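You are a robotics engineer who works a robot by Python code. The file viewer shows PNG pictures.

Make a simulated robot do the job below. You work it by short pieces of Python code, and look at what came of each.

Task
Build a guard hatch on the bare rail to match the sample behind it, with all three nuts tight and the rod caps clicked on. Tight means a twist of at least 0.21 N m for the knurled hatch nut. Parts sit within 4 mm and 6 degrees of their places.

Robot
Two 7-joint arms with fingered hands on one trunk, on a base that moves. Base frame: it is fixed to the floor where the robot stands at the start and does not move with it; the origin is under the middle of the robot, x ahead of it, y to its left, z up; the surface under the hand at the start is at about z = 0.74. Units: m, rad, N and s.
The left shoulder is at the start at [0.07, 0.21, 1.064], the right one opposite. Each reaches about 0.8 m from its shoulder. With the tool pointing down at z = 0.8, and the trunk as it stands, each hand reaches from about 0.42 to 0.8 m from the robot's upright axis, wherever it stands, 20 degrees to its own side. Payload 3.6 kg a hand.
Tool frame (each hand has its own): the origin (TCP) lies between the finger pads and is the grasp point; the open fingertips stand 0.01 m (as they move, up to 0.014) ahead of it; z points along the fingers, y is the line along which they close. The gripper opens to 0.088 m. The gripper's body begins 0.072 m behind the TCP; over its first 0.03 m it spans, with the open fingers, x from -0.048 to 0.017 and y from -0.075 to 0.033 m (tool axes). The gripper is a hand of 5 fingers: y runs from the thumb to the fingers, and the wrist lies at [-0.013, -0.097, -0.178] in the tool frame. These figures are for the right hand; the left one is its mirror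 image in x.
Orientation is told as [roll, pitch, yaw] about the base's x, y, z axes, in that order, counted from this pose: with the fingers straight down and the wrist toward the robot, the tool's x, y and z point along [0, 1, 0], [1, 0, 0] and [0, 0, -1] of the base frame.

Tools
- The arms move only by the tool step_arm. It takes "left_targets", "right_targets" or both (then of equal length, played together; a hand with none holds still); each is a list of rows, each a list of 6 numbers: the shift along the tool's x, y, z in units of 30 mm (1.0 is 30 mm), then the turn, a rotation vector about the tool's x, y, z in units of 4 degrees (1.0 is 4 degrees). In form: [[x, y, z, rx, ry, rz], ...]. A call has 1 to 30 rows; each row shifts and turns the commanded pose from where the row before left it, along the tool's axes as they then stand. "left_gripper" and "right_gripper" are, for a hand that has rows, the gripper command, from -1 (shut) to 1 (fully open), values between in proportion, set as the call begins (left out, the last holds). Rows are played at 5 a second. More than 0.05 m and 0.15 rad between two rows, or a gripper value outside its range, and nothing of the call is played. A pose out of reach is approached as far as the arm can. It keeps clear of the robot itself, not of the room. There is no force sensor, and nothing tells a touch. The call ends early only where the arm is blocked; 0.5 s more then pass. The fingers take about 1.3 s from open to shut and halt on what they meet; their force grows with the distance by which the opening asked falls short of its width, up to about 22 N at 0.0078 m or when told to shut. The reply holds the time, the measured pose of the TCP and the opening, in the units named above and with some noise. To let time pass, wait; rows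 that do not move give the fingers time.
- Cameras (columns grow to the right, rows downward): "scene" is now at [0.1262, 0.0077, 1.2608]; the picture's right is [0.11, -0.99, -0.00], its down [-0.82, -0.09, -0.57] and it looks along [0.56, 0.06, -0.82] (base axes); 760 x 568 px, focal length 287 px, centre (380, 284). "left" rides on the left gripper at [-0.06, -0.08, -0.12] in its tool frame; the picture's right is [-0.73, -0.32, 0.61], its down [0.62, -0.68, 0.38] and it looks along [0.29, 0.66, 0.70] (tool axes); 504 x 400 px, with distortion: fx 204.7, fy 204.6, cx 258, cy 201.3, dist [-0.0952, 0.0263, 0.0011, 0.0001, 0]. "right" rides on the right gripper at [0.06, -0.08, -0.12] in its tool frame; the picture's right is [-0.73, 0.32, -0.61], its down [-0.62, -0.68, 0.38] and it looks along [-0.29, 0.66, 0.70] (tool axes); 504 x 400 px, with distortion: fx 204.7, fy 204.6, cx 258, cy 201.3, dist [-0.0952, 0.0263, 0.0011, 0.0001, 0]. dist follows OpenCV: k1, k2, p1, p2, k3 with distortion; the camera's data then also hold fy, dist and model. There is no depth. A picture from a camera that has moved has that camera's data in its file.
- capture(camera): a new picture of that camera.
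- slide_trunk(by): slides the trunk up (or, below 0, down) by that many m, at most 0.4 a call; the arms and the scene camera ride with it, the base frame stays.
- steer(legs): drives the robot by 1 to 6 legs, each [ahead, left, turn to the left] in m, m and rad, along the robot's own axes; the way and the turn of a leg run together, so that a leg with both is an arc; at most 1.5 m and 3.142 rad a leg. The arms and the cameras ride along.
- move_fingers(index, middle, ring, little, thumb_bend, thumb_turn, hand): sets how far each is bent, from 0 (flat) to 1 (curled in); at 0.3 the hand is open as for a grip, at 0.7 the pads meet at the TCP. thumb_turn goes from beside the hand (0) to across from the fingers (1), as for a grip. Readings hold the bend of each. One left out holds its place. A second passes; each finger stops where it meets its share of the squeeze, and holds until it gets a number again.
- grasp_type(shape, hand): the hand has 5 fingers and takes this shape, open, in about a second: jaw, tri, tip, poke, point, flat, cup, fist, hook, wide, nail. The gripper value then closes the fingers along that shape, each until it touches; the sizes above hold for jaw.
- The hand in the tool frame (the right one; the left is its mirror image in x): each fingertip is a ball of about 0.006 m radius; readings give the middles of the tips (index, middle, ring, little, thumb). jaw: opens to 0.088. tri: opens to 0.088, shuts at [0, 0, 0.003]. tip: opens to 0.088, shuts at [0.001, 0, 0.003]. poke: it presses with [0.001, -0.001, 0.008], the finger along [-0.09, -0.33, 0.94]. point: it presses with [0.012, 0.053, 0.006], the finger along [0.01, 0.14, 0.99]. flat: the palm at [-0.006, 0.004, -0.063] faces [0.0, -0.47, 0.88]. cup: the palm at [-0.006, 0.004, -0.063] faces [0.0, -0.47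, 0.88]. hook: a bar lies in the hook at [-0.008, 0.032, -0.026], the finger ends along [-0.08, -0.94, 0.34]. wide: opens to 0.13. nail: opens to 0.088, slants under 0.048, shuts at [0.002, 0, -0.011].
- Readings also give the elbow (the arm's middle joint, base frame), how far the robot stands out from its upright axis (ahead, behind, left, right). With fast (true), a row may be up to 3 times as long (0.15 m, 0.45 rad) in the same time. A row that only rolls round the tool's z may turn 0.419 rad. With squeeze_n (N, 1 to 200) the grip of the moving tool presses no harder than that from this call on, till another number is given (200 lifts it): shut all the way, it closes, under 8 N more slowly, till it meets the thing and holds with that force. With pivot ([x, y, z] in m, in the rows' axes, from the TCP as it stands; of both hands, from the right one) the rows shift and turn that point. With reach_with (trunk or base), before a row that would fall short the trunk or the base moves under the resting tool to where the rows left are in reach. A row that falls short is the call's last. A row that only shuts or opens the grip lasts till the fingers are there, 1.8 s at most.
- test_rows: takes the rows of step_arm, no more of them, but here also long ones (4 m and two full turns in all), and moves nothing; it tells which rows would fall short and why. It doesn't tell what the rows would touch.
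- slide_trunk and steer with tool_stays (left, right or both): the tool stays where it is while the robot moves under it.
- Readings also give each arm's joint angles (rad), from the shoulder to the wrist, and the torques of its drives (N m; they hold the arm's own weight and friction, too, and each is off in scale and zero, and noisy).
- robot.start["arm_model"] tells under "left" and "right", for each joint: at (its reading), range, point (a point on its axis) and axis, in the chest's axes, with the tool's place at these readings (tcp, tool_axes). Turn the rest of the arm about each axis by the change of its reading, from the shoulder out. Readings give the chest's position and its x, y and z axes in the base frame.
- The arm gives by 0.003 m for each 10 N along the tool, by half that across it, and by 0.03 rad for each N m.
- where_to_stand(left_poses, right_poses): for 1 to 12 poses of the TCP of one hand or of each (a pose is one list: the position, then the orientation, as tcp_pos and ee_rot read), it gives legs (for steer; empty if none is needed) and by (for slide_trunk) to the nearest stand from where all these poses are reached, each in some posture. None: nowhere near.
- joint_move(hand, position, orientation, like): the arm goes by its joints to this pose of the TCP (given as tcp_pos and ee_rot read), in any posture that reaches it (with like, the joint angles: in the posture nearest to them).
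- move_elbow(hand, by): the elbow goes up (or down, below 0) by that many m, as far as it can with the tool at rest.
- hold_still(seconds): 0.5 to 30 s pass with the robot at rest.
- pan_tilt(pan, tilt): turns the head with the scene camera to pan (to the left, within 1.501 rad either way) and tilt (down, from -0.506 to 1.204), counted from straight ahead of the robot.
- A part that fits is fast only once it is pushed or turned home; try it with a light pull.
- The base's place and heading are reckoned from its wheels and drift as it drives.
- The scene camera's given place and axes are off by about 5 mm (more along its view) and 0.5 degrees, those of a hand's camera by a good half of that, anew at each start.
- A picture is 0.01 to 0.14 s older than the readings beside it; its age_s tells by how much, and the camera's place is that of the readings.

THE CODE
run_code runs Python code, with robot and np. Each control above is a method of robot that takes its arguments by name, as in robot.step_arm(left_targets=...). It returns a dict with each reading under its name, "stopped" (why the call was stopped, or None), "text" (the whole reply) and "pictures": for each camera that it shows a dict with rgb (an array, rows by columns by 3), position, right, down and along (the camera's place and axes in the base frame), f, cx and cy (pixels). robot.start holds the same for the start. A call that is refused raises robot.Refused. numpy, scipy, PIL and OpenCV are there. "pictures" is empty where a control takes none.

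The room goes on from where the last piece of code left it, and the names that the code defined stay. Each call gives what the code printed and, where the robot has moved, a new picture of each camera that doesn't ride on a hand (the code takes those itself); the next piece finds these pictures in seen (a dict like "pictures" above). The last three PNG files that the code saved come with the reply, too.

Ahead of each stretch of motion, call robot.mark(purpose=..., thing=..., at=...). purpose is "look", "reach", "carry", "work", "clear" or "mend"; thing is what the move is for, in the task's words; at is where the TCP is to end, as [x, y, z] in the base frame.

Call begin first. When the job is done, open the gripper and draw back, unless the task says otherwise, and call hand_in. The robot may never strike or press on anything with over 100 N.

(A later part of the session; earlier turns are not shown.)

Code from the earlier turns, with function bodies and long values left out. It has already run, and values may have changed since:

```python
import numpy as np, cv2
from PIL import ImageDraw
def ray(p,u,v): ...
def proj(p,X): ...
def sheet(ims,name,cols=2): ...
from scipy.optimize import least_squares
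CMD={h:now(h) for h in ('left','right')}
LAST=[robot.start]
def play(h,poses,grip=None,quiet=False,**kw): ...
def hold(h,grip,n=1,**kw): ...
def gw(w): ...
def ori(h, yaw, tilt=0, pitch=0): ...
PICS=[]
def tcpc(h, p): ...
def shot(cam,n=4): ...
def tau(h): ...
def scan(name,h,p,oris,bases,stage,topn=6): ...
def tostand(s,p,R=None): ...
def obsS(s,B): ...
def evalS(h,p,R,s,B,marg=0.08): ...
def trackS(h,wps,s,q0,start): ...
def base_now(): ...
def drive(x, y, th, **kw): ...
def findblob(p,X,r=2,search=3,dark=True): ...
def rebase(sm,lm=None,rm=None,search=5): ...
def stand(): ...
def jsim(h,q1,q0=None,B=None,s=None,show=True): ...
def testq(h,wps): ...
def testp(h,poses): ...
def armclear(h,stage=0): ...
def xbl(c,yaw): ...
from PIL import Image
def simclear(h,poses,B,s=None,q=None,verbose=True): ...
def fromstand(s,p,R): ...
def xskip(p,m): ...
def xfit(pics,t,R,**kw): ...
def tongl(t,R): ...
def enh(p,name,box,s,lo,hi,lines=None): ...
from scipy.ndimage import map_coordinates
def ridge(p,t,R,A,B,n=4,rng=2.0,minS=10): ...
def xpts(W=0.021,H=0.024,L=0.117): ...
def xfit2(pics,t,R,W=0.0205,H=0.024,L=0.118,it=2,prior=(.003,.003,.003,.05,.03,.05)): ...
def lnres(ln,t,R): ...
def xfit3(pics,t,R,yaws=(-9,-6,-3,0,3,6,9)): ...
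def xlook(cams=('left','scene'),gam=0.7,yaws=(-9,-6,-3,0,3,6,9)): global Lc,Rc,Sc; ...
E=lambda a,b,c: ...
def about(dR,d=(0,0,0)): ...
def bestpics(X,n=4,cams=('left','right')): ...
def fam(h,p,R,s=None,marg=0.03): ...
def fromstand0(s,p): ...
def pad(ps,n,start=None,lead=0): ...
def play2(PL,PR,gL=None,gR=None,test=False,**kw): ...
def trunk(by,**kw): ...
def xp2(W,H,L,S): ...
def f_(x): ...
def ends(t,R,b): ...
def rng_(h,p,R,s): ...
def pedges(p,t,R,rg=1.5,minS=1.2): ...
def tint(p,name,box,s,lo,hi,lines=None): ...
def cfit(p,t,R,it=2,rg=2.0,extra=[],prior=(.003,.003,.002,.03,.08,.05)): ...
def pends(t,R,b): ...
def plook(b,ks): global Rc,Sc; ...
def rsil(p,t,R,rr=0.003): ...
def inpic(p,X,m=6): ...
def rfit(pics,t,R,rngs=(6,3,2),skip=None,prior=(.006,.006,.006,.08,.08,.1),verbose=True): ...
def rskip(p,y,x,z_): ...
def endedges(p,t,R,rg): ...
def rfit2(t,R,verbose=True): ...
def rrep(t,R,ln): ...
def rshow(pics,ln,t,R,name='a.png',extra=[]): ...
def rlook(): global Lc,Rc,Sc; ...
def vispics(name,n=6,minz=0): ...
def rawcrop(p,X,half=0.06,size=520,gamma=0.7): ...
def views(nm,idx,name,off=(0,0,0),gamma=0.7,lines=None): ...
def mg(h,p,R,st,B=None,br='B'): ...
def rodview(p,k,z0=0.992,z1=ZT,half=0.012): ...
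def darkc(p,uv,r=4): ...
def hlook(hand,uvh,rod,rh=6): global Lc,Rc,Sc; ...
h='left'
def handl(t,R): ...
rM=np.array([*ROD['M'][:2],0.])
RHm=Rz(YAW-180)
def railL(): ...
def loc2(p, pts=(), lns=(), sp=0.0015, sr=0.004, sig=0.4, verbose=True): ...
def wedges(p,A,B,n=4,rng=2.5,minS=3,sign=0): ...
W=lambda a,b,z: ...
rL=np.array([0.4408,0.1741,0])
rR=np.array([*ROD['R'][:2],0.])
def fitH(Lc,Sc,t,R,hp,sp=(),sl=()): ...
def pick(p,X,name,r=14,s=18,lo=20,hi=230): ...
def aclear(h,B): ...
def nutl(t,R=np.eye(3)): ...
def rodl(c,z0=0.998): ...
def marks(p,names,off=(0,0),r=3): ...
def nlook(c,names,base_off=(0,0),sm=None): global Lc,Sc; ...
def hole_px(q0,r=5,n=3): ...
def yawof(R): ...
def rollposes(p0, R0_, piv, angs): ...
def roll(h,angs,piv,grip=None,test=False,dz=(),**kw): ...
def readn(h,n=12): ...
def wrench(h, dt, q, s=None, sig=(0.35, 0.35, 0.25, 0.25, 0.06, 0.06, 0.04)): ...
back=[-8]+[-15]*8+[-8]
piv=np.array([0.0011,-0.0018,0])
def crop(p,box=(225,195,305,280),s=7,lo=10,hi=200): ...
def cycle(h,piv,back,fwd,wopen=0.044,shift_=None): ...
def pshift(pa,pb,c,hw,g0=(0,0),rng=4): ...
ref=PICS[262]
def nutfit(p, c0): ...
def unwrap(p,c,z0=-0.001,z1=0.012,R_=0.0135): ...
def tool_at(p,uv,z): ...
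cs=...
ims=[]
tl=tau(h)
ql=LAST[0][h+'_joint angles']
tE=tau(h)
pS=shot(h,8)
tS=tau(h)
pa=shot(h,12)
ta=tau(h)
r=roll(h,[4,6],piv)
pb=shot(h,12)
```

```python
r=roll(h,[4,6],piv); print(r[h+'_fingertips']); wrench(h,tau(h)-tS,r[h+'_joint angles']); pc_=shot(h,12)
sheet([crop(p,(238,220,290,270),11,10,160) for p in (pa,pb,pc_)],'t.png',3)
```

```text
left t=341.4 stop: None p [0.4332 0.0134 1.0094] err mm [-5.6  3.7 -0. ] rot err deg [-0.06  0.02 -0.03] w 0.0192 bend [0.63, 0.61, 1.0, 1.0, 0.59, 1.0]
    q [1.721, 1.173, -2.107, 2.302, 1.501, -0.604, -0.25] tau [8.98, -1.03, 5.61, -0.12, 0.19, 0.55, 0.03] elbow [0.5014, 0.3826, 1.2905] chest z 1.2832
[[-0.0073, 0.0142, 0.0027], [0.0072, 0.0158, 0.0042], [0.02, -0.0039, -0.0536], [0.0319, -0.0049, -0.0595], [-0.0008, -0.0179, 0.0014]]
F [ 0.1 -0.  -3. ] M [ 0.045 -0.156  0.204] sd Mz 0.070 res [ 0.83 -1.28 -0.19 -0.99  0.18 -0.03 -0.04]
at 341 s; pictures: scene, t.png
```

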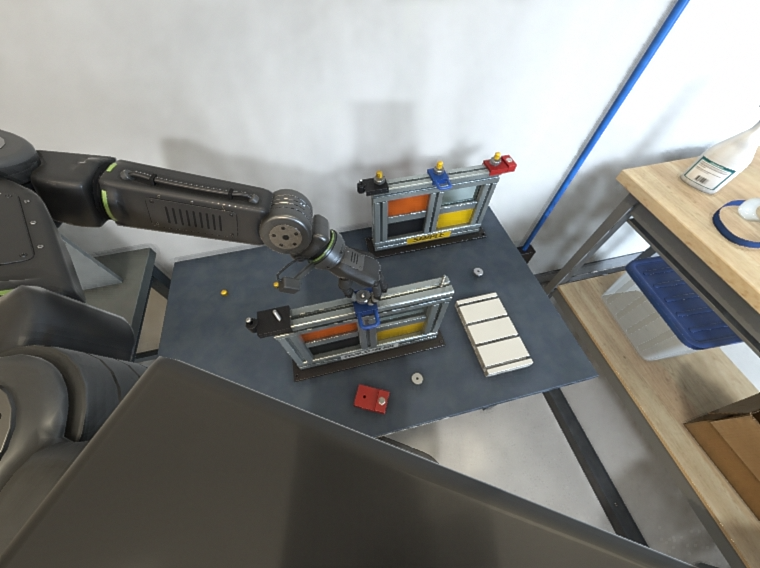

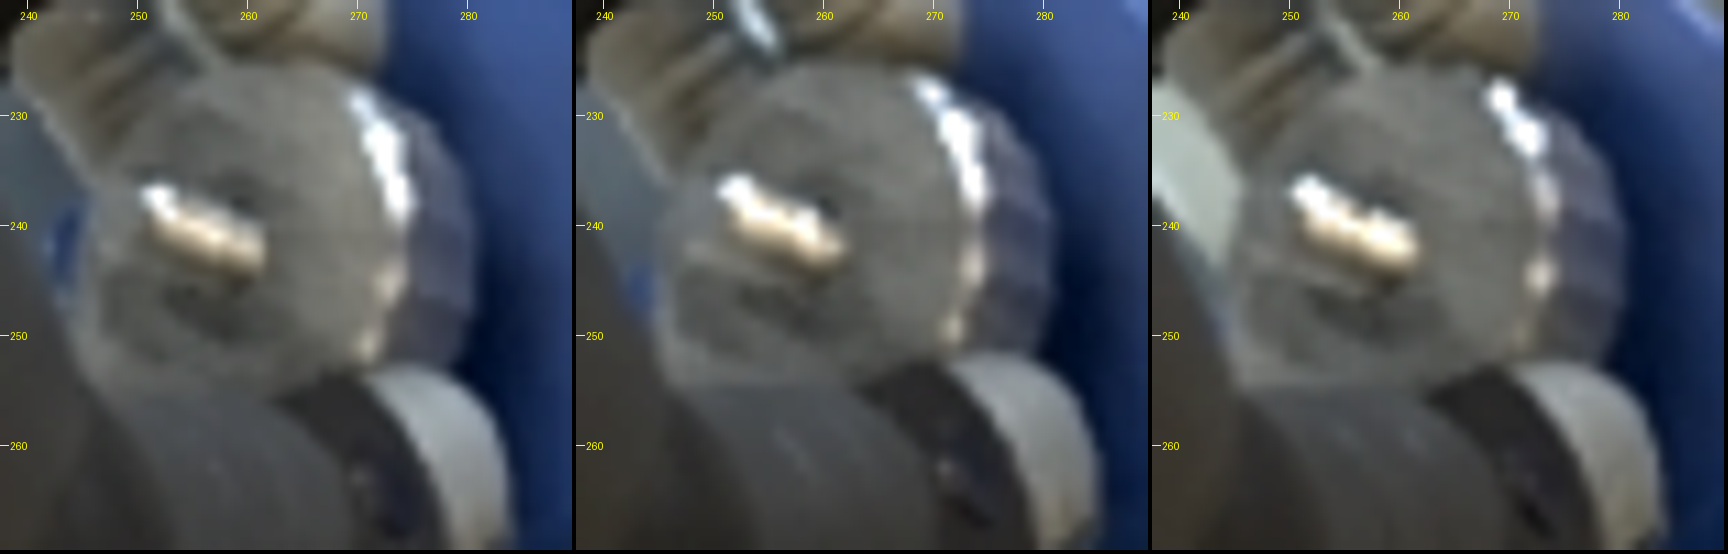

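```python
r=roll(h,[5,9]+[10.6]*9+[6.6],piv); print(r[h+'_fingertips'],yawof(CMD[h][1])); wrench(h,tau(h)-tE,r[h+'_joint angles']); pC=shot(h,10)
print('rim',pshift(ref,pC,(277,240),(7,10)),'plate',pshift(ref,pC,(312,233),(8,8)),'hole',pshift(ref,pC,(261.5,245),(3,4.5)))
sheet([crop(p,(238,220,290,270),11,10,160) for p in (PICS[264],pC)],'t.png',3)
```

```text
left t=344.4 stop: None p [0.4338 0.018  1.0086] err mm [-6.2  4.9 -0.8] rot err deg [-0.01  0.45 -0.08] w 0.0168 bend [0.64, 0.63, 1.0, 1.0, 0.59, 1.0]
    q [1.894, 0.499, -2.288, 1.854, 2.274, -1.374, -2.353] tau [11.8, -0.96, 5.85, -0.14, 1.39, -0.41, -0.03] elbow [0.5247, 0.1873, 1.3497] chest z 1.2799
[[-0.0082, 0.0115, 0.003], [0.0069, 0.0151, 0.0025], [0.02, -0.0039, -0.0536], [0.0319, -0.0049, -0.0595], [-0.0024, -0.0179, 0.0019]] 134.00000000000003
F [ 4.1  3.2 -2.1] M [-0.009 -0.025  0.065] sd Mz 0.054 res [-0.5   0.02  0.32 -0.08 -0.01 -0.02  0.01]
rim (array([-1.76, -0.43]), 0.29) plate (array([-2.11, -0.3 ]), 0.12) hole (array([-1.84, -0.7 ]), 0.37)
at 344 s; pictures: scene, t.png
```

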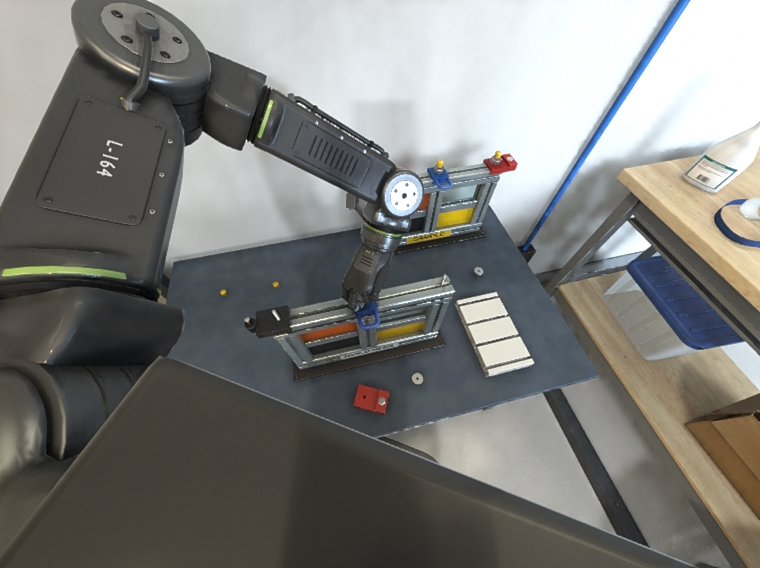

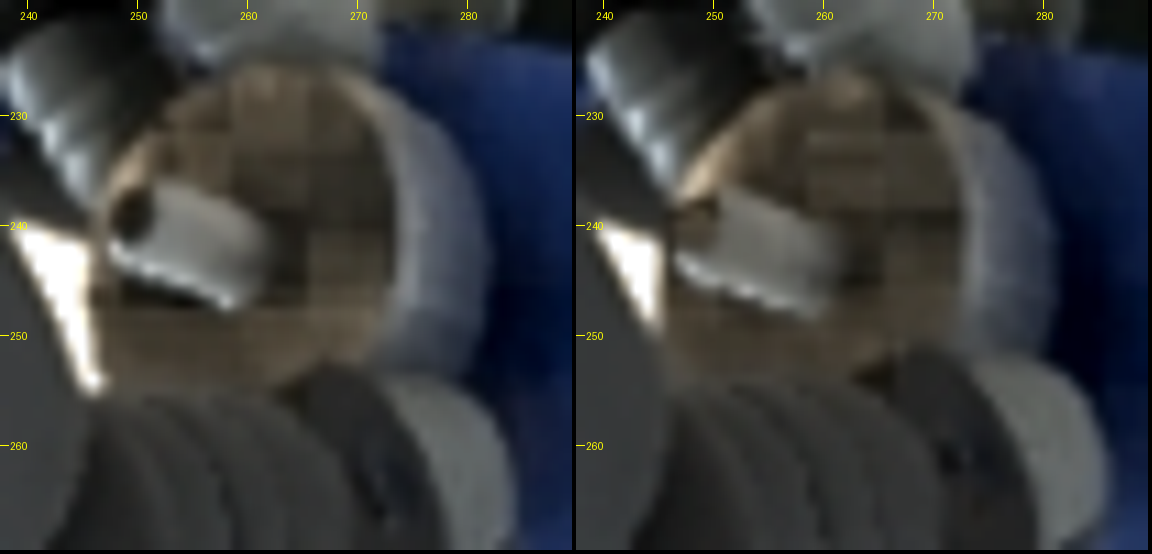

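```python
t0_=tau(h); p0,R0_=CMD[h]
r=play(h,[(p0+[0,0,0.0035],R0_)]); wrench(h,tau(h)-t0_,r[h+'_joint angles']); pU=shot(h,10)
print('rim',pshift(pC,pU,(275.5,240),(7,10)),'plate',pshift(pC,pU,(310,233),(8,8),(1,0)),'hole',pshift(pC,pU,(259.8,244.5),(3,4.5)))
sheet([crop(p,(238,220,290,270),11,10,160) for p in (pC,pU)],'t.png',3)
```

```text
left t=345.0 stop: None p [0.4355 0.0161 1.0118] err mm [-4.5  3.  -1.1] rot err deg [-0.15  0.49 -0.22] w 0.0162 bend [0.64, 0.62, 1.0, 1.0, 0.59, 1.0]
    q [1.895, 0.501, -2.286, 1.854, 2.276, -1.379, -2.354] tau [14.33, -0.48, 7.08, 0.14, 1.76, -0.88, 0.04] elbow [0.5268, 0.1906, 1.3499] chest z 1.2798
F [-0.1 -0.1 -7. ] M [ 0.044  0.006 -0.018] sd Mz 0.054 res [ 0.41  0.29 -0.08  0.38 -0.01  0.02  0.  ]
rim (array([-0.11,  0.32]), 0.19) plate (array([-0.3 ,  0.13]), 0.1) hole (array([-0.06,  0.77]), 0.27)
at 345 s; pictures: scene, t.png
```

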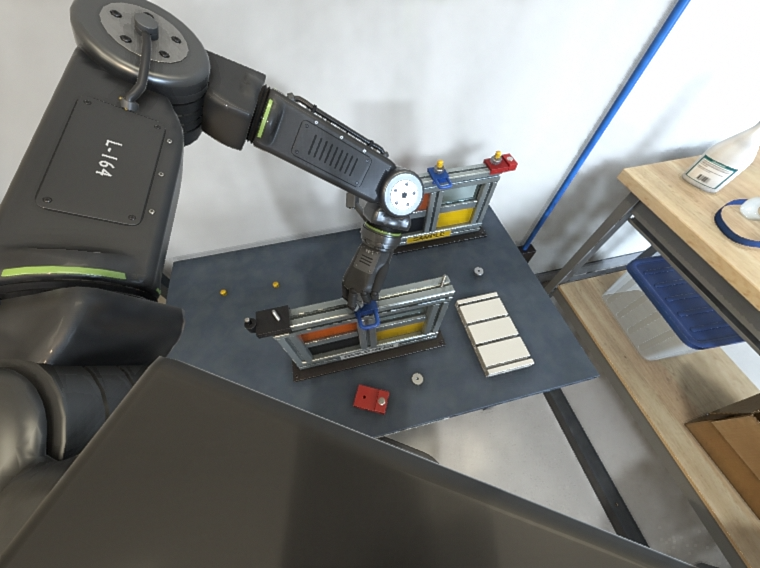

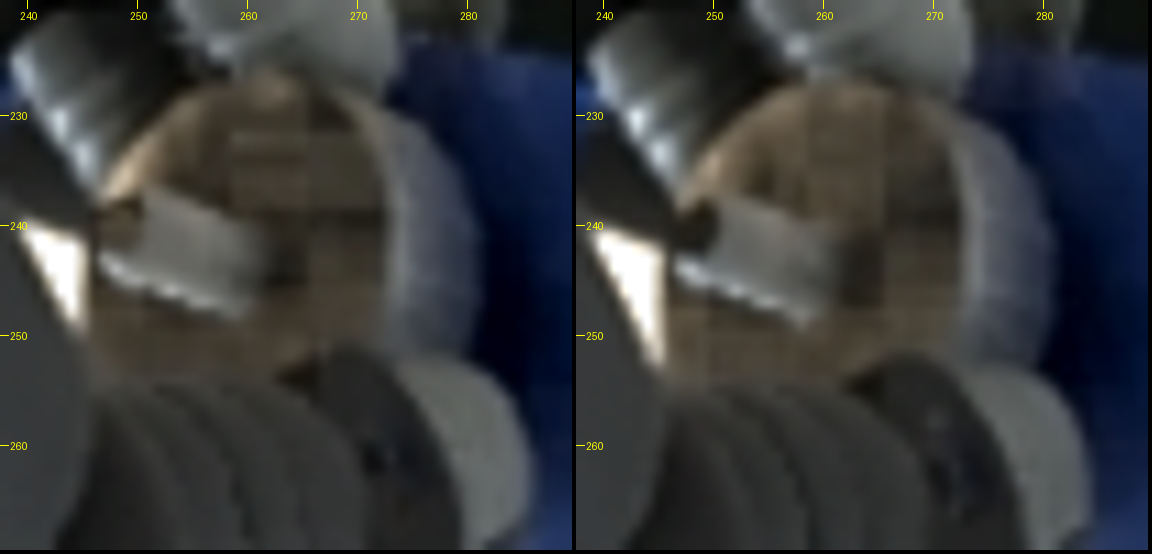

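```python
p0,R0_=CMD[h]
r=play(h,[(p0+[0,0,-0.0035],R0_)]*2,gw(0.044),quiet=True); tE=tau(h); print(tE)
back=[-8]+[-17.2]*7+[-7.6]; fwd=[5,10]+[12.7]*9+[6.7]; print(sum(back),sum(fwd))
def stroke(h,piv,back,fwd,tE,opened=False,wopen=0.044):
    if not opened: hold(h,gw(wopen),2,quiet=True); tE=tau(h)
    roll(h,back,piv); hold(h,-1,1,quiet=True); w0=LAST[0][h+'_width']
    r=roll(h,fwd,piv); print('w',w0,r[h+'_fingertips']); x=wrench(h,tau(h)-tE,r[h+'_joint angles']); return x,tE,shot(h,8)
x,tE,p5=stroke(h,piv,back,fwd,tE,True)
def relp(p): 
    a=pshift(ref,p,(277,240),(7,10))[0]; b=pshift(ref,p,(312,233),(8,8))[0]; c=pshift(ref,p,(261.5,245),(3,4.5))[0]; print('rim-plate',a-b,'hole-plate',c-b)
relp(p5)
if x[5]<0.2:
    x,tE,p6=stroke(h,piv,back,fwd,tE); relp(p6)
else: p6=p5
sheet([crop(p,(238,220,290,270),11,10,160) for p in (pC,p5,p6)],'t.png',3)
```

```text
[12.47  0.31  4.4  -1.43  0.31 -0.35  0.1 ]
-136.0 136.0
left t=348.5 stop: None p [0.4327 0.0124 1.0104] err mm [-6.7  3.2  1. ] rot err deg [-0.01 -0.1   0.03] w 0.0434 bend [0.5, 0.5, 0.95, 0.96, 0.5, 1.0]
    q [1.677, 1.203, -2.073, 2.421, 0.995, -0.675, 0.468] tau [7.27, -0.32, 5.1, 0.71, -0.1, 0.38, 0.1] elbow [0.4989, 0.3896, 1.2821] chest z 1.2818
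left t=353.4 stop: None p [0.4328 0.0163 1.0099] err mm [-7.2  3.3  0.5] rot err deg [-0.22  0.4   0.15] w 0.017 bend [0.64, 0.63, 1.0, 1.0, 0.58, 1.0]
    q [1.873, 0.513, -2.264, 1.855, 2.253, -1.384, -2.334] tau [12.4, -1.1, 4.89, 0.38, 1.3, -0.75, -0.01] elbow [0.5274, 0.1923, 1.346] chest z 1.2816
w 0.0171 [[-0.0074, 0.0134, 0.0034], [0.0083, 0.014, 0.0015], [0.0207, -0.0038, -0.0545], [0.0313, -0.0053, -0.0588], [-0.0005, -0.0177, 0.0022]]
F [ 2.8  4.1 -3. ] M [ 0.005 -0.049  0.164] sd Mz 0.054 res [ 0.27 -0.64 -0.16  0.02 -0.    0.    0.01]
rim-plate [0.83 0.09] hole-plate [0.95 0.11]
left t=357.8 stop: None p [0.4335 0.0145 1.009 ] err mm [-5.9  5.3 -0.4] rot err deg [ 0.16  0.19 -0.12] w 0.044 bend [0.5, 0.51, 0.95, 0.96, 0.5, 1.0]
    q [1.677, 1.197, -2.091, 2.41, 0.99, -0.66, 0.466] tau [7.49, 0.03, 4.94, 0.7, -0.1, 0.39, 0.1] elbow [0.4981, 0.3878, 1.2854] chest z 1.2845
left t=362.6 stop: None p [0.4336 0.0177 1.0097] err mm [-6.4  4.7  0.3] rot err deg [-0.2   0.19  0.12] w 0.0165 bend [0.64, 0.62, 1.0, 1.0, 0.6, 1.0]
    q [1.873, 0.51, -2.274, 1.85, 2.255, -1.377, -2.339] tau [12.24, -1.27, 5.37, -0.14, 1.26, -0.27, -0.11] elbow [0.5288, 0.1874, 1.3494] chest z 1.2837
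w 0.0174 [[-0.0073, 0.0117, 0.0028], [0.0068, 0.0157, 0.0032], [0.0219, -0.0043, -0.0551], [0.03, -0.0049, -0.0594], [-0.0017, -0.017, 0.002]]
F [ 4.1  2.7 -1.2] M [-0.002 -0.004  0.108] sd Mz 0.054 res [ 0.22 -0.23 -0.16 -0.02  0.01  0.   -0.  ]
rim-plate [ 1.09 -0.08] hole-plate [1.6  0.51]
at 363 s; pictures: scene, t.png
```

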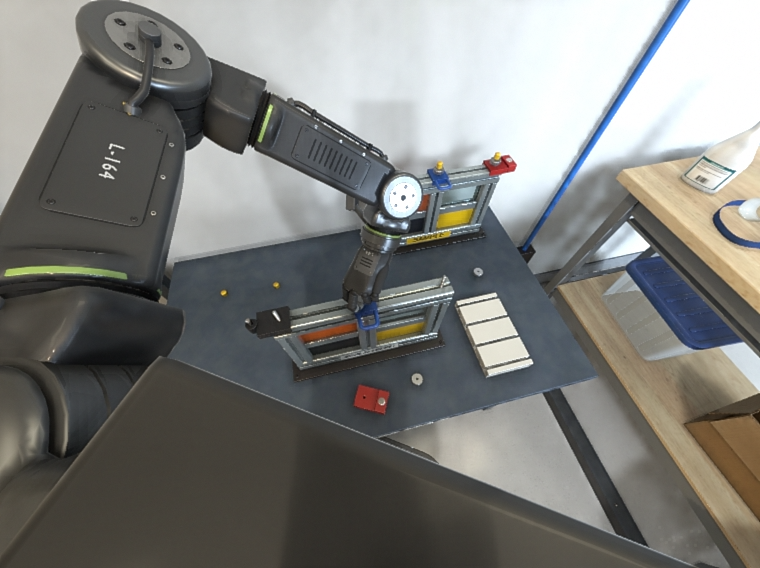

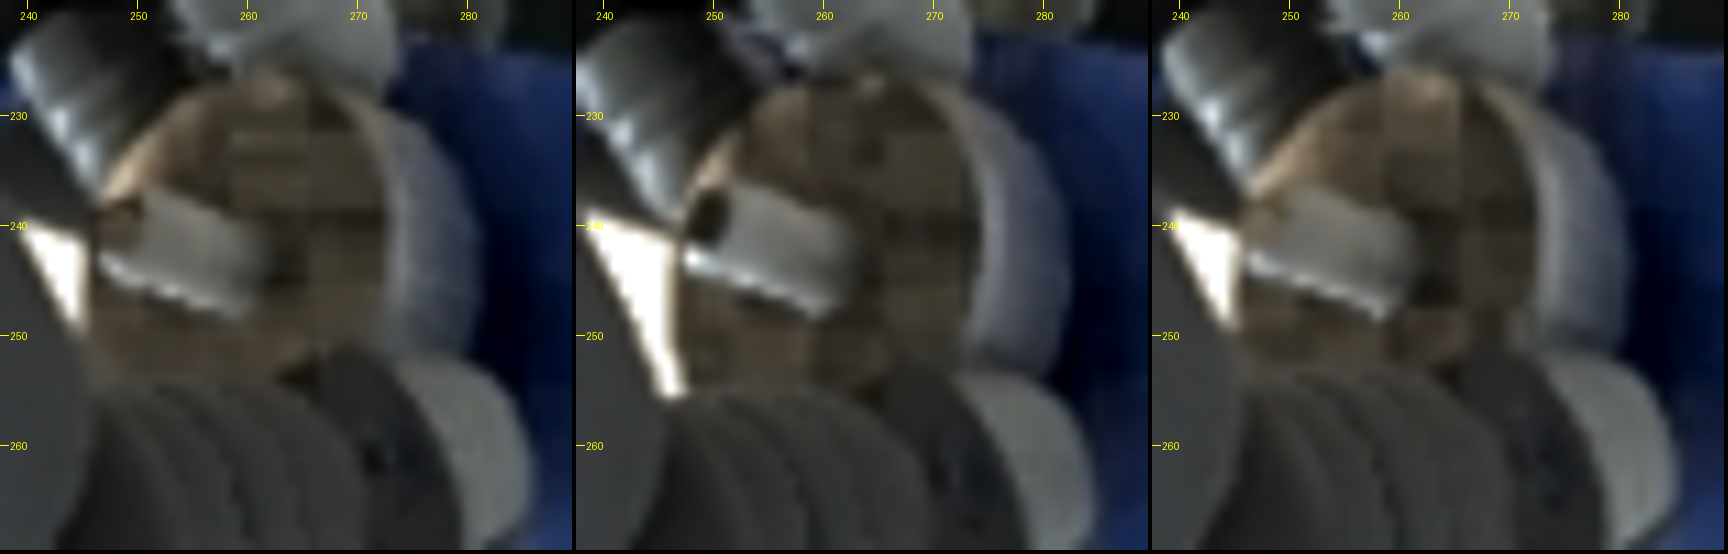

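```python
x,tE,p7=stroke(h,piv,back,fwd,tE); relp(p7)
if x[5]<0.2:
    x,tE,p8=stroke(h,piv,back,fwd,tE); relp(p8)
else: p8=p7
sheet([crop(p,(238,220,290,270),11,10,160) for p in (p6,p7,p8)],'t.png',3)
```

```text
left t=366.6 stop: None p [0.4329 0.0139 1.01  ] err mm [-6.5  4.7  0.6] rot err deg [-0.37  0.32 -0.  ] w 0.0441 bend [0.5, 0.5, 0.95, 0.96, 0.5, 1.0]
    q [1.663, 1.203, -2.08, 2.412, 0.981, -0.656, 0.469] tau [7.33, 0.24, 4.99, 0.68, -0.13, 0.41, 0.1] elbow [0.499, 0.3902, 1.2836] chest z 1.2863
left t=371.2 stop: None p [0.4329 0.0176 1.0101] err mm [-7.1  4.5  0.7] rot err deg [0.19 0.36 0.09] w 0.0171 bend [0.65, 0.63, 1.0, 1.0, 0.58, 1.0]
    q [1.88, 0.503, -2.278, 1.85, 2.264, -1.382, -2.342] tau [13.15, -0.71, 4.59, -0.33, 0.91, -0.84, 0.05] elbow [0.5294, 0.1915, 1.3475] chest z 1.282
w 0.0216 [[-0.0076, 0.0113, 0.0035], [0.0073, 0.0139, 0.0019], [0.0206, -0.0032, -0.0552], [0.0308, -0.0052, -0.059], [-0.0001, -0.0183, 0.0017]]
F [ 0.6  2.7 -2.7] M [0.004 0.006 0.088] sd Mz 0.054 res [ 0.49 -0.25 -0.33  0.04  0.01  0.02 -0.01]
rim-plate [1.33 0.54] hole-plate [1.64 0.  ]
left t=375.3 stop: None p [0.4324 0.0125 1.0108] err mm [-6.9  3.3  1.4] rot err deg [ 0.04  0.1  -0.07] w 0.044 bend [0.5, 0.5, 0.95, 0.96, 0.5, 1.0]
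    q [1.705, 1.196, -2.108, 2.416, 0.995, -0.661, 0.476] tau [7.08, -0.74, 4.92, 0.58, -0.13, 0.35, 0.12] elbow [0.5018, 0.3841, 1.2885] chest z 1.2806
left t=380.0 stop: None p [0.4344 0.0174 1.0097] err mm [-5.6  4.4  0.3] rot err deg [-0.03  0.4   0.14] w 0.0176 bend [0.65, 0.63, 1.0, 1.0, 0.59, 1.0]
    q [1.885, 0.503, -2.281, 1.848, 2.269, -1.379, -2.344] tau [10.69, -1.56, 5.02, -0.01, 1.41, -0.15, -0.1] elbow [0.527, 0.191, 1.351] chest z 1.2811
w 0.021 [[-0.008, 0.0123, 0.0015], [0.008, 0.0153, 0.0032], [0.0212, -0.0043, -0.0558], [0.0308, -0.005, -0.0589], [-0.0007, -0.0186, 0.0022]]
F [4.6 4.1 1.9] M [-0.054  0.01   0.08 ] sd Mz 0.054 res [-0.38 -0.27  0.02 -0.46  0.02 -0.02 -0.01]
rim-plate [1.58 0.1 ] hole-plate [2.18 0.3 ]
at 380 s; pictures: scene, t.png
```

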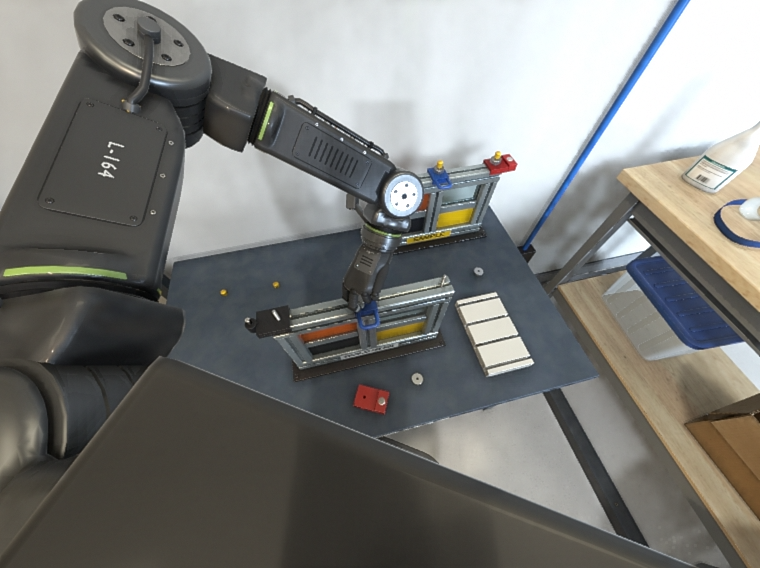

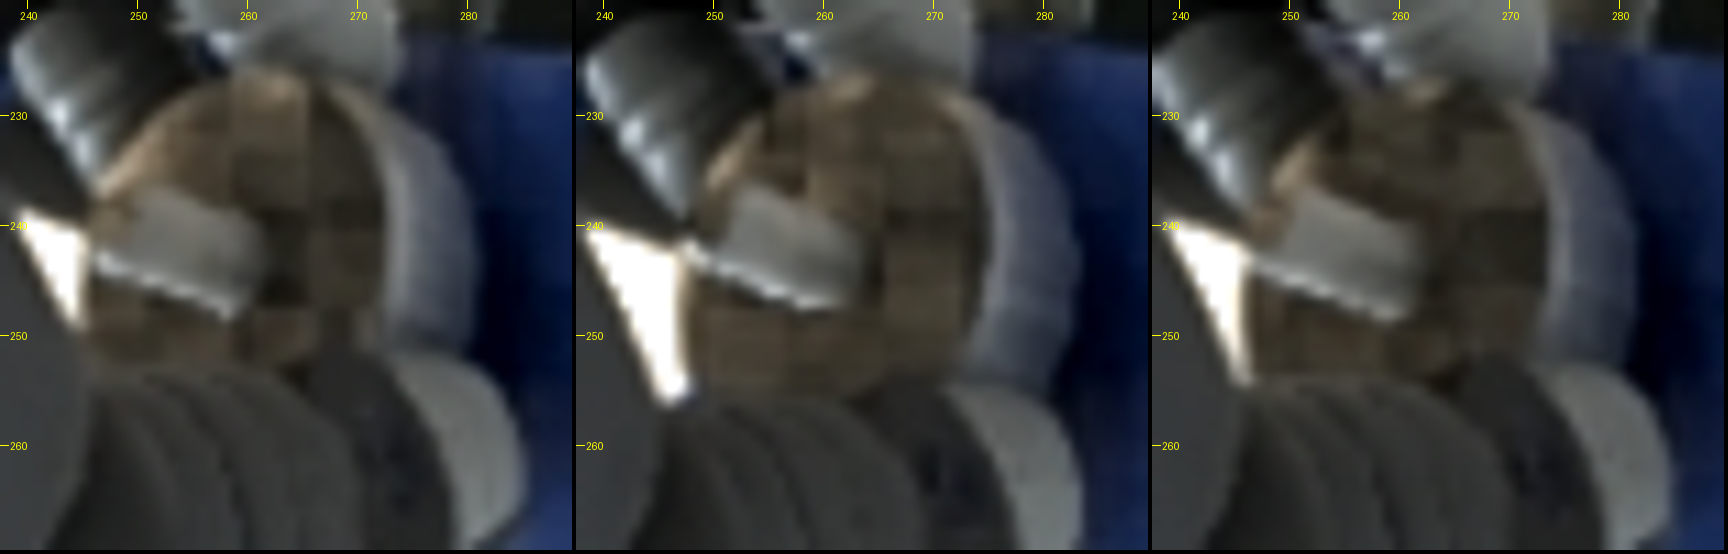

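```python
p=p8
pt,Rt=tcpc(h,p)
c=np.array([*rM[:2],0]); d=c+[0,0,1.01]-p['position']; e=np.cross(d,[0,0,1.]); e/=np.linalg.norm(e)
enh(p,'l.png',(232,212,325,275),12,10,150,lines=rodl(rM)+nutl(rM+[0,0,1.012])+handl(rM+[0,0,0.998],RHm))
```

```text
at 380 s; pictures: l.png
```

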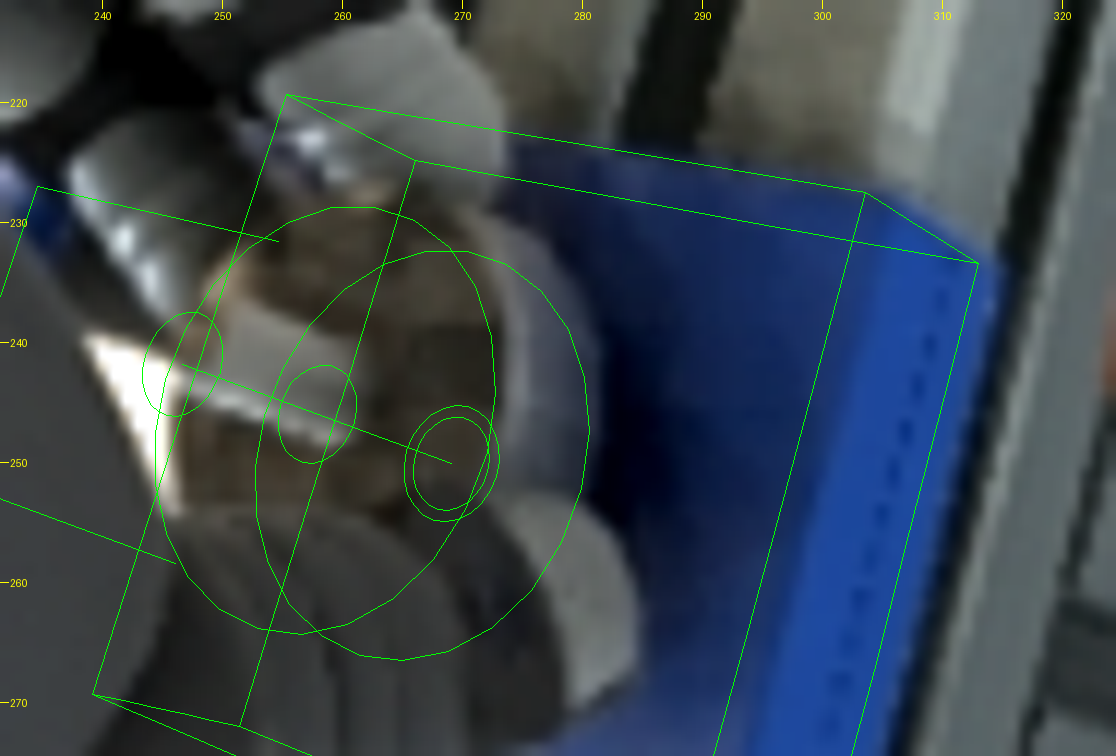

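```python
x,tE,p9=stroke(h,piv,back,fwd,tE); relp(p9)
if x[5]<0.2:
    x,tE,p10=stroke(h,piv,back,fwd,tE); relp(p10)
else: p10=p9
sheet([crop(p,(238,220,290,270),11,10,160) for p in (p8,p9,p10)],'t.png',3)
```

```text
left t=384.4 stop: None p [0.4333 0.0142 1.0101] err mm [-6.1  5.   0.7] rot err deg [0.   0.19 0.18] w 0.0439 bend [0.5, 0.5, 0.95, 0.96, 0.5, 1.0]
    q [1.716, 1.196, -2.121, 2.416, 0.991, -0.654, 0.48] tau [8.26, -1.15, 5.21, 0.41, -0.14, 0.37, 0.1] elbow [0.5005, 0.3869, 1.2839] chest z 1.2811
left t=389.0 stop: None p [0.4323 0.0168 1.0097] err mm [-7.7  3.7  0.3] rot err deg [-0.11  0.33 -0.03] w 0.0165 bend [0.64, 0.63, 1.0, 1.0, 0.59, 1.0]
    q [1.883, 0.503, -2.281, 1.852, 2.265, -1.374, -2.346] tau [11.97, -0.63, 4.19, 0.0, 0.94, -0.63, 0.02] elbow [0.5273, 0.1917, 1.3507] chest z 1.2815
w 0.0218 [[-0.0076, 0.0126, 0.0029], [0.007, 0.0138, 0.0027], [0.0211, -0.0048, -0.0556], [0.0313, -0.0048, -0.0592], [-0.0014, -0.0168, 0.0033]]
F [1.3 3.4 0.4] M [-0.007  0.014  0.06 ] sd Mz 0.054 res [ 0.24 -0.13 -0.21 -0.05  0.01  0.01 -0.01]
rim-plate [1.98 0.86] hole-plate [2.05 0.37]
left t=393.1 stop: None p [0.4337 0.0125 1.0114] err mm [-5.7  3.3  2. ] rot err deg [-0.12  0.17 -0.05] w 0.0438 bend [0.5, 0.5, 0.95, 0.96, 0.51, 1.0]
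    q [1.634, 1.21, -2.035, 2.416, 1.0, -0.679, 0.454] tau [7.39, 0.62, 5.01, 0.32, -0.06, 0.42, 0.15] elbow [0.4994, 0.3901, 1.2781] chest z 1.2825
left t=397.8 stop: None p [0.4353 0.0181 1.0097] err mm [-4.7  5.   0.3] rot err deg [-0.1   0.17  0.2 ] w 0.0171 bend [0.64, 0.62, 1.0, 1.0, 0.6, 1.0]
    q [1.892, 0.501, -2.288, 1.852, 2.272, -1.375, -2.346] tau [12.02, -1.81, 5.73, 0.53, 1.67, -0.1, -0.11] elbow [0.5274, 0.1924, 1.3495] chest z 1.2814
w 0.0191 [[-0.0075, 0.0134, 0.0033], [0.009, 0.0151, 0.0034], [0.0216, -0.0035, -0.0549], [0.0318, -0.0049, -0.0589], [-0.0015, -0.0172, 0.0017]]
F [ 6.1  3.9 -1.3] M [ 0.003 -0.033  0.117] sd Mz 0.054 res [ 0.22 -0.47 -0.14  0.01 -0.    0.    0.01]
rim-plate [1.95 0.32] hole-plate [1.92 0.23]
at 398 s; pictures: scene, t.png
```

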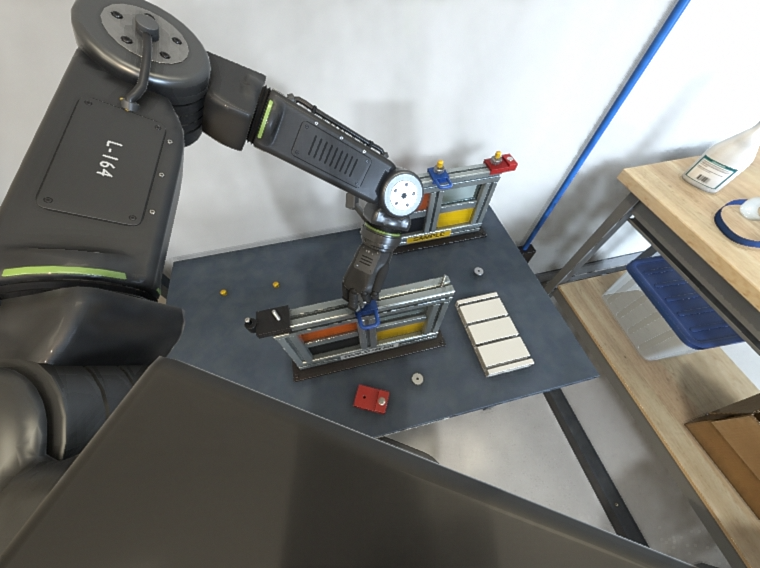

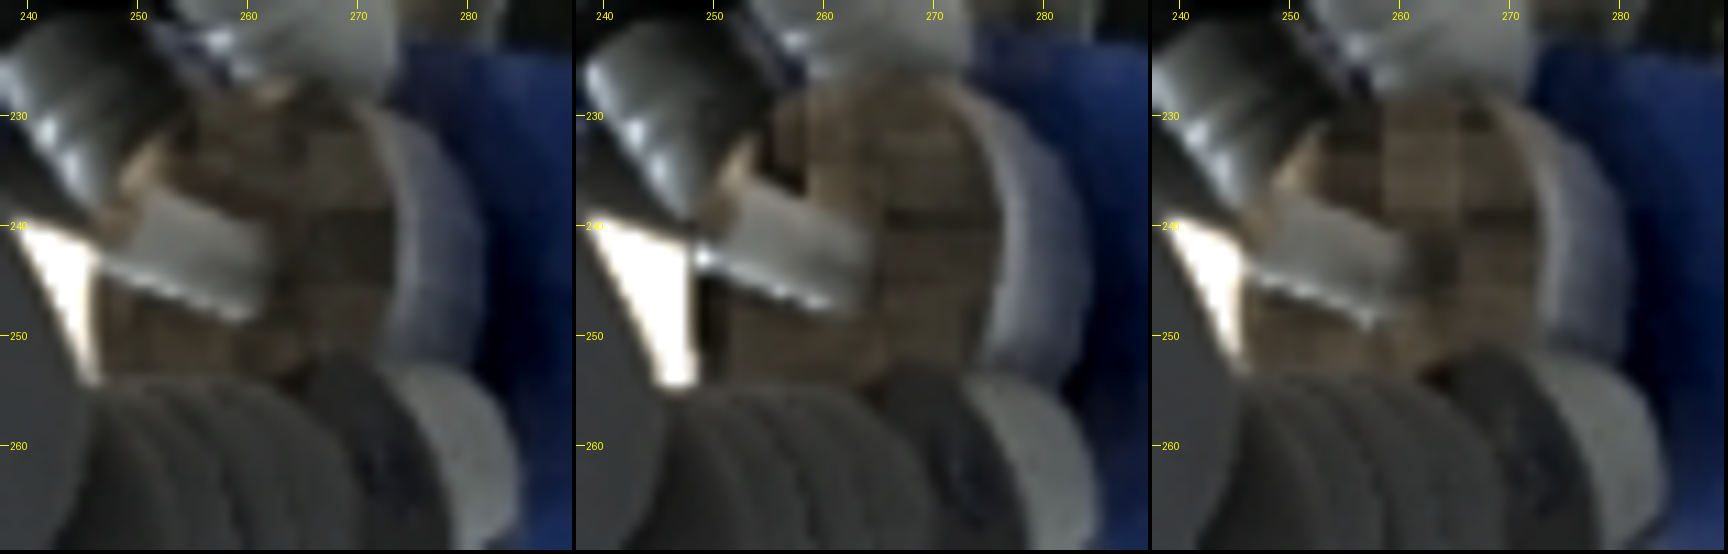

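```python
tl=tau(h); ql=LAST[0][h+'_joint angles']
r=hold(h,gw(0.044),2,quiet=True); x=wrench(h,tl-tau(h),ql); tE=tau(h); pE=shot(h,8); relp(pE)
r=roll(h,back,piv); pS=shot(h,8); tS=tau(h)
r=hold(h,-1,1,quiet=True); print('closed: w',r[h+'_width'],r[h+'_fingertips']); wrench(h,tau(h)-tS,r[h+'_joint angles']); pa=shot(h,12); ta=tau(h)
r=roll(h,[4,6],piv); print(r[h+'_fingertips']); wrench(h,tau(h)-np.array([8.91,-0.86,5.85,0.43,-0.02,0.59,0.02]),r[h+'_joint angles']); pb=shot(h,12)
r=roll(h,[4,6],piv); print(r[h+'_fingertips']); wrench(h,tau(h)-np.array([8.98,-1.03,5.61,-0.12,0.19,0.55,0.03]),r[h+'_joint angles']); pc_=shot(h,12)
sheet([crop(p,(238,220,290,270),11,10,160) for p in (pa,pb,pc_)],'t.png',3)
```

```text
F [ 6.   3.9 -1. ] M [-0.007 -0.004  0.097] sd Mz 0.054 res [ 0.44 -0.47 -0.35 -0.06  0.02  0.01 -0.01]
rim-plate [2.24 0.91] hole-plate [2.16 0.39]
left t=401.8 stop: None p [0.4337 0.0144 1.0113] err mm [-5.7  5.2  1.9] rot err deg [-0.09 -0.22 -0.02] w 0.0438 bend [0.5, 0.5, 0.95, 0.96, 0.5, 1.0]
    q [1.642, 1.206, -2.051, 2.416, 0.986, -0.677, 0.463] tau [7.14, -0.14, 5.24, 0.63, -0.08, 0.32, 0.08] elbow [0.4998, 0.3885, 1.2796] chest z 1.2846
closed: w 0.0205 [[-0.0071, 0.0139, 0.0034], [0.0077, 0.0155, 0.003], [0.0211, -0.0058, -0.0475], [0.0298, -0.0071, -0.0528], [-0.0004, -0.0175, 0.0026]]
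F [0.2 1.8 1.9] M [ 0.017 -0.021 -0.07 ] sd Mz 0.068 res [ 0.44 -0.23 -0.14 -0.14  0.03  0.   -0.01]
left t=404.5 stop: None p [0.4335 0.0134 1.011 ] err mm [-5.6  4.   1.6] rot err deg [-0.32  0.02  0.07] w 0.0179 bend [0.63, 0.62, 1.0, 1.0, 0.59, 1.0]
    q [1.693, 1.196, -2.091, 2.358, 1.232, -0.606, 0.115] tau [8.62, -1.48, 5.46, 0.64, 0.19, 0.88, 0.09] elbow [0.5005, 0.39, 1.2844] chest z 1.2846
[[-0.0078, 0.015, 0.0027], [0.008, 0.0154, 0.0023], [0.0211, -0.0043, -0.0536], [0.0301, -0.0057, -0.0583], [-0.0004, -0.0175, 0.0026]]
F [-1.1  2.4  1.8] M [-0.011 -0.039 -0.026] sd Mz 0.071 res [ 0.25  0.03 -0.15 -0.22  0.05  0.02 -0.02]
left t=405.5 stop: None p [0.4338 0.0138 1.0105] err mm [-5.1  4.1  1.1] rot err deg [-0.25  0.21  0.01] w 0.0173 bend [0.63, 0.62, 1.0, 1.0, 0.6, 1.0]
    q [1.716, 1.171, -2.101, 2.297, 1.504, -0.6, -0.255] tau [9.08, -1.33, 5.59, 0.24, 0.3, 0.86, 0.03] elbow [0.5052, 0.3828, 1.2912] chest z 1.2846
[[-0.0065, 0.0144, 0.0038], [0.008, 0.0154, 0.0023], [0.0217, -0.0038, -0.0551], [0.0312, -0.0044, -0.0593], [-0.0004, -0.0175, 0.0026]]
F [-0.4  1.9  0.4] M [-0.024 -0.004  0.026] sd Mz 0.070 res [ 0.17  0.2  -0.19 -0.03  0.02  0.02 -0.01]
at 405 s; pictures: scene, t.png
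```

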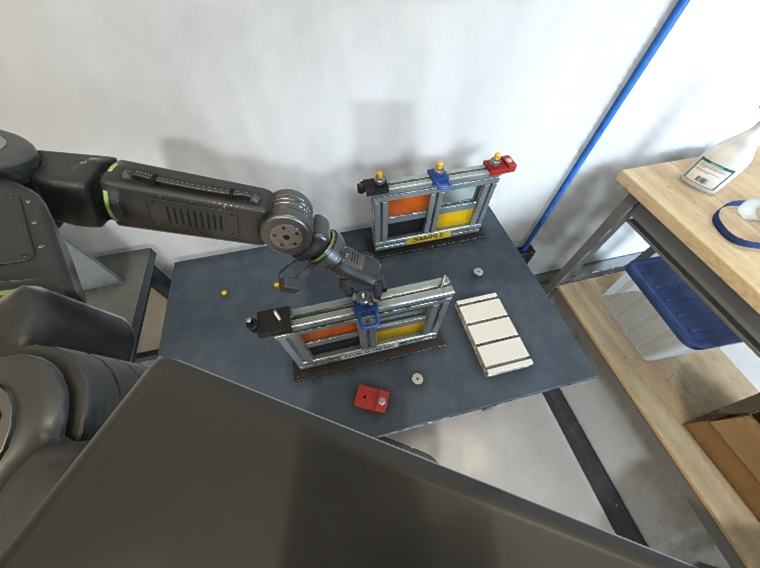

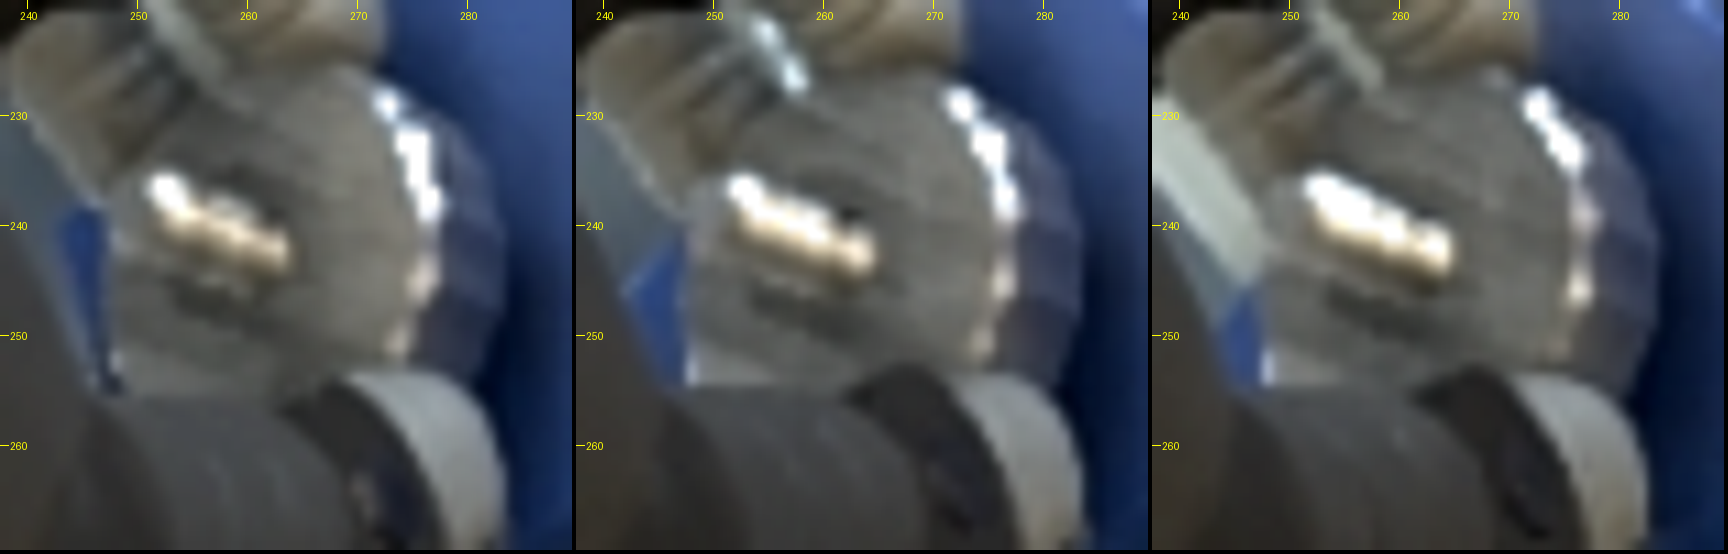

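```python
f2=[5,10]+[12.5]*8+[9,6]; print(sum(f2),roll(h,f2,piv,test=True))
r=roll(h,[5,10]+[12]*8+[5],piv); print(r[h+'_fingertips'],yawof(CMD[h][1])); x=wrench(h,tau(h)-tE,r[h+'_joint angles']); p11=shot(h,10); relp(p11)
for n in (146,156,166,176): print(n,roll(h,[-8]+[-(n-16)/8]*8+[-8],piv,test=True))
```

```text
130.0 every row is in reach
left t=408.1 stop: None p [0.4324 0.0159 1.0103] err mm [-7.7  2.8  0.9] rot err deg [0.05 0.29 0.13] w 0.0161 bend [0.64, 0.63, 1.0, 1.0, 0.59, 1.0]
    q [1.885, 0.497, -2.285, 1.85, 2.271, -1.374, -2.344] tau [12.8, -0.61, 4.45, -0.68, 0.96, -1.04, 0.04] elbow [0.5266, 0.1881, 1.3485] chest z 1.2818
[[-0.007, 0.0127, 0.0029], [0.0079, 0.0135, 0.0029], [0.0217, -0.0038, -0.0551], [0.0312, -0.0044, -0.0593], [-0.0019, -0.0175, 0.0034]] 134.0000000000001
F [-0.1  3.1 -2.8] M [-0.052  0.027  0.099] sd Mz 0.054 res [ 0.23 -0.53 -0.41 -0.43  0.04 -0.   -0.02]
rim-plate [2.57 0.95] hole-plate [2.16 0.37]
146 every row is in reach
156 every row is in reach
166 left hand would fall short: row 10 (row 10: joint 4 at its end (1 is at the shoulder); short by 0.001 m and 0.14 rad; the last pose is in reach with the trunk moved by 0.05 m; with reach_with the robot looks for a place from which the rows are in reach)
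176 left hand would fall short: row 9, 10 (row 9: joint 4 at its end (1 is at the shoulder); short by 0.001 m and 0.175 rad; the last pose is in reach with the trunk moved by 0.05 m; with reach_with the robot looks for a place from which the rows are in reach)
at 408 s; pictures: scene
```

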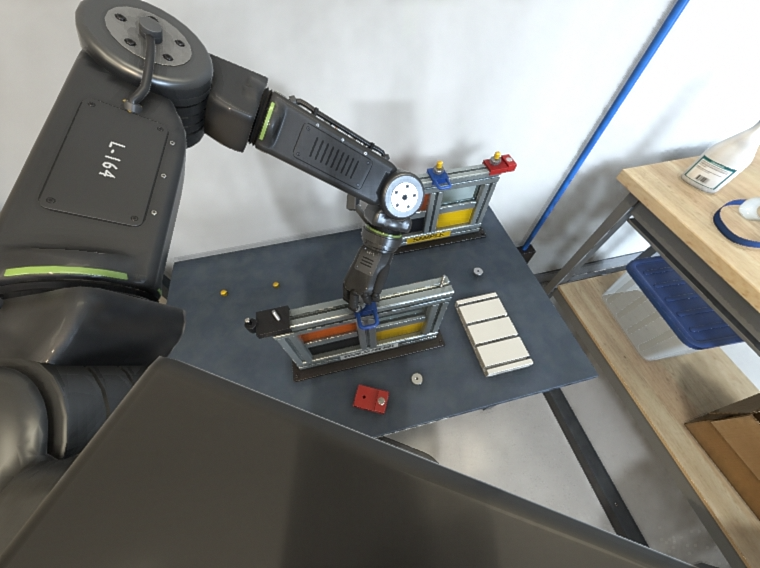

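```python
s=stand(); print(s,LAST[0]['trunk travel left (down, up)'])
for tz in (0.22,0.27,0.30,0.33):
    st=(s[0],s[1],s[2],tz)
    for k,c in (('M',rM),('R',rR),('L',rL)):
        print(tz,k,' '.join('%d:%s'%(y,mg('left',c+[0,0,1.01],ori('left',y),st)) for y in range(80,-261,-20)))
```

```text
(np.float64(0.047745765269956615), np.float64(0.10627885627873408), np.float64(-35.62991763286347), 0.21830000000000016) [-0.818, 0.122]
0.22 M 80:0.08 60:0.09 40:0.09 20:0.08 0:0.04 -20:-- -40:-- -60:-- -80:0.06 -100:0.17 -120:0.29 -140:0.42 -160:0.44 -180:0.31 -200:0.21 -220:0.12 -240:0.10 -260:0.08
0.22 R 80:-- 60:0.04 40:0.12 20:0.14 0:0.20 -20:0.22 -40:0.31 -60:0.41 -80:0.45 -100:0.55 -120:0.68 -140:0.62 -160:0.47 -180:0.27 -200:0.09 -220:-- -240:-- -260:--
0.22 L 80:-- 60:-- 40:-- 20:-- 0:-- -20:-- -40:-- -60:-- -80:-- -100:0.08 -120:0.18 -140:0.21 -160:0.16 -180:0.07 -200:0.04 -220:-- -240:-- -260:--
0.27 M 80:0.09 60:0.08 40:0.06 20:0.03 0:0.03 -20:0.04 -40:0.04 -60:0.07 -80:0.14 -100:0.25 -120:0.37 -140:0.49 -160:0.47 -180:0.35 -200:0.23 -220:0.17 -240:0.13 -260:0.10
0.27 R 80:-- 60:0.04 40:0.11 20:0.14 0:0.17 -20:0.22 -40:0.28 -60:0.42 -80:0.52 -100:0.62 -120:0.71 -140:0.64 -160:0.47 -180:0.29 -200:0.14 -220:-- -240:-- -260:--
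0.27 L 80:-- 60:-- 40:-- 20:-- 0:-- -20:-- -40:-- -60:-- -80:0.06 -100:0.16 -120:0.26 -140:0.34 -160:0.29 -180:0.19 -200:0.09 -220:0.06 -240:0.04 -260:--
0.3 M 80:0.07 60:0.05 40:0.03 20:0.04 0:-- -20:0.03 -40:0.11 -60:0.14 -80:0.21 -100:0.31 -120:0.42 -140:0.54 -160:0.51 -180:0.38 -200:0.25 -220:0.17 -240:0.12 -260:0.11
0.3 R 80:-- 60:0.03 40:0.09 20:0.14 0:0.16 -20:0.21 -40:0.29 -60:0.44 -80:0.58 -100:0.67 -120:0.74 -140:0.66 -160:0.49 -180:0.31 -200:0.14 -220:-- -240:-- -260:--
0.3 L 80:-- 60:-- 40:-- 20:-- 0:-- -20:-- -40:-- -60:0.04 -80:0.13 -100:0.23 -120:0.32 -140:0.40 -160:0.37 -180:0.24 -200:0.16 -220:0.12 -240:0.07 -260:0.03
0.33 M 80:0.08 60:0.05 40:0.04 20:0.04 0:-- -20:0.10 -40:0.18 -60:0.21 -80:0.28 -100:0.38 -120:0.49 -140:0.61 -160:0.51 -180:0.37 -200:0.29 -220:0.19 -240:0.13 -260:0.12
0.33 R 80:-- 60:0.03 40:0.08 20:0.13 0:0.15 -20:0.18 -40:0.29 -60:0.46 -80:0.64 -100:0.73 -120:0.78 -140:0.66 -160:0.51 -180:0.32 -200:0.14 -220:-- -240:-- -260:--
0.33 L 80:-- 60:-- 40:-- 20:-- 0:-- -20:-- -40:0.05 -60:0.12 -80:0.21 -100:0.30 -120:0.39 -140:0.46 -160:0.41 -180:0.30 -200:0.21 -220:0.14 -240:0.09 -260:0.03
at 408 s; pictures: none, as the robot has not moved
```

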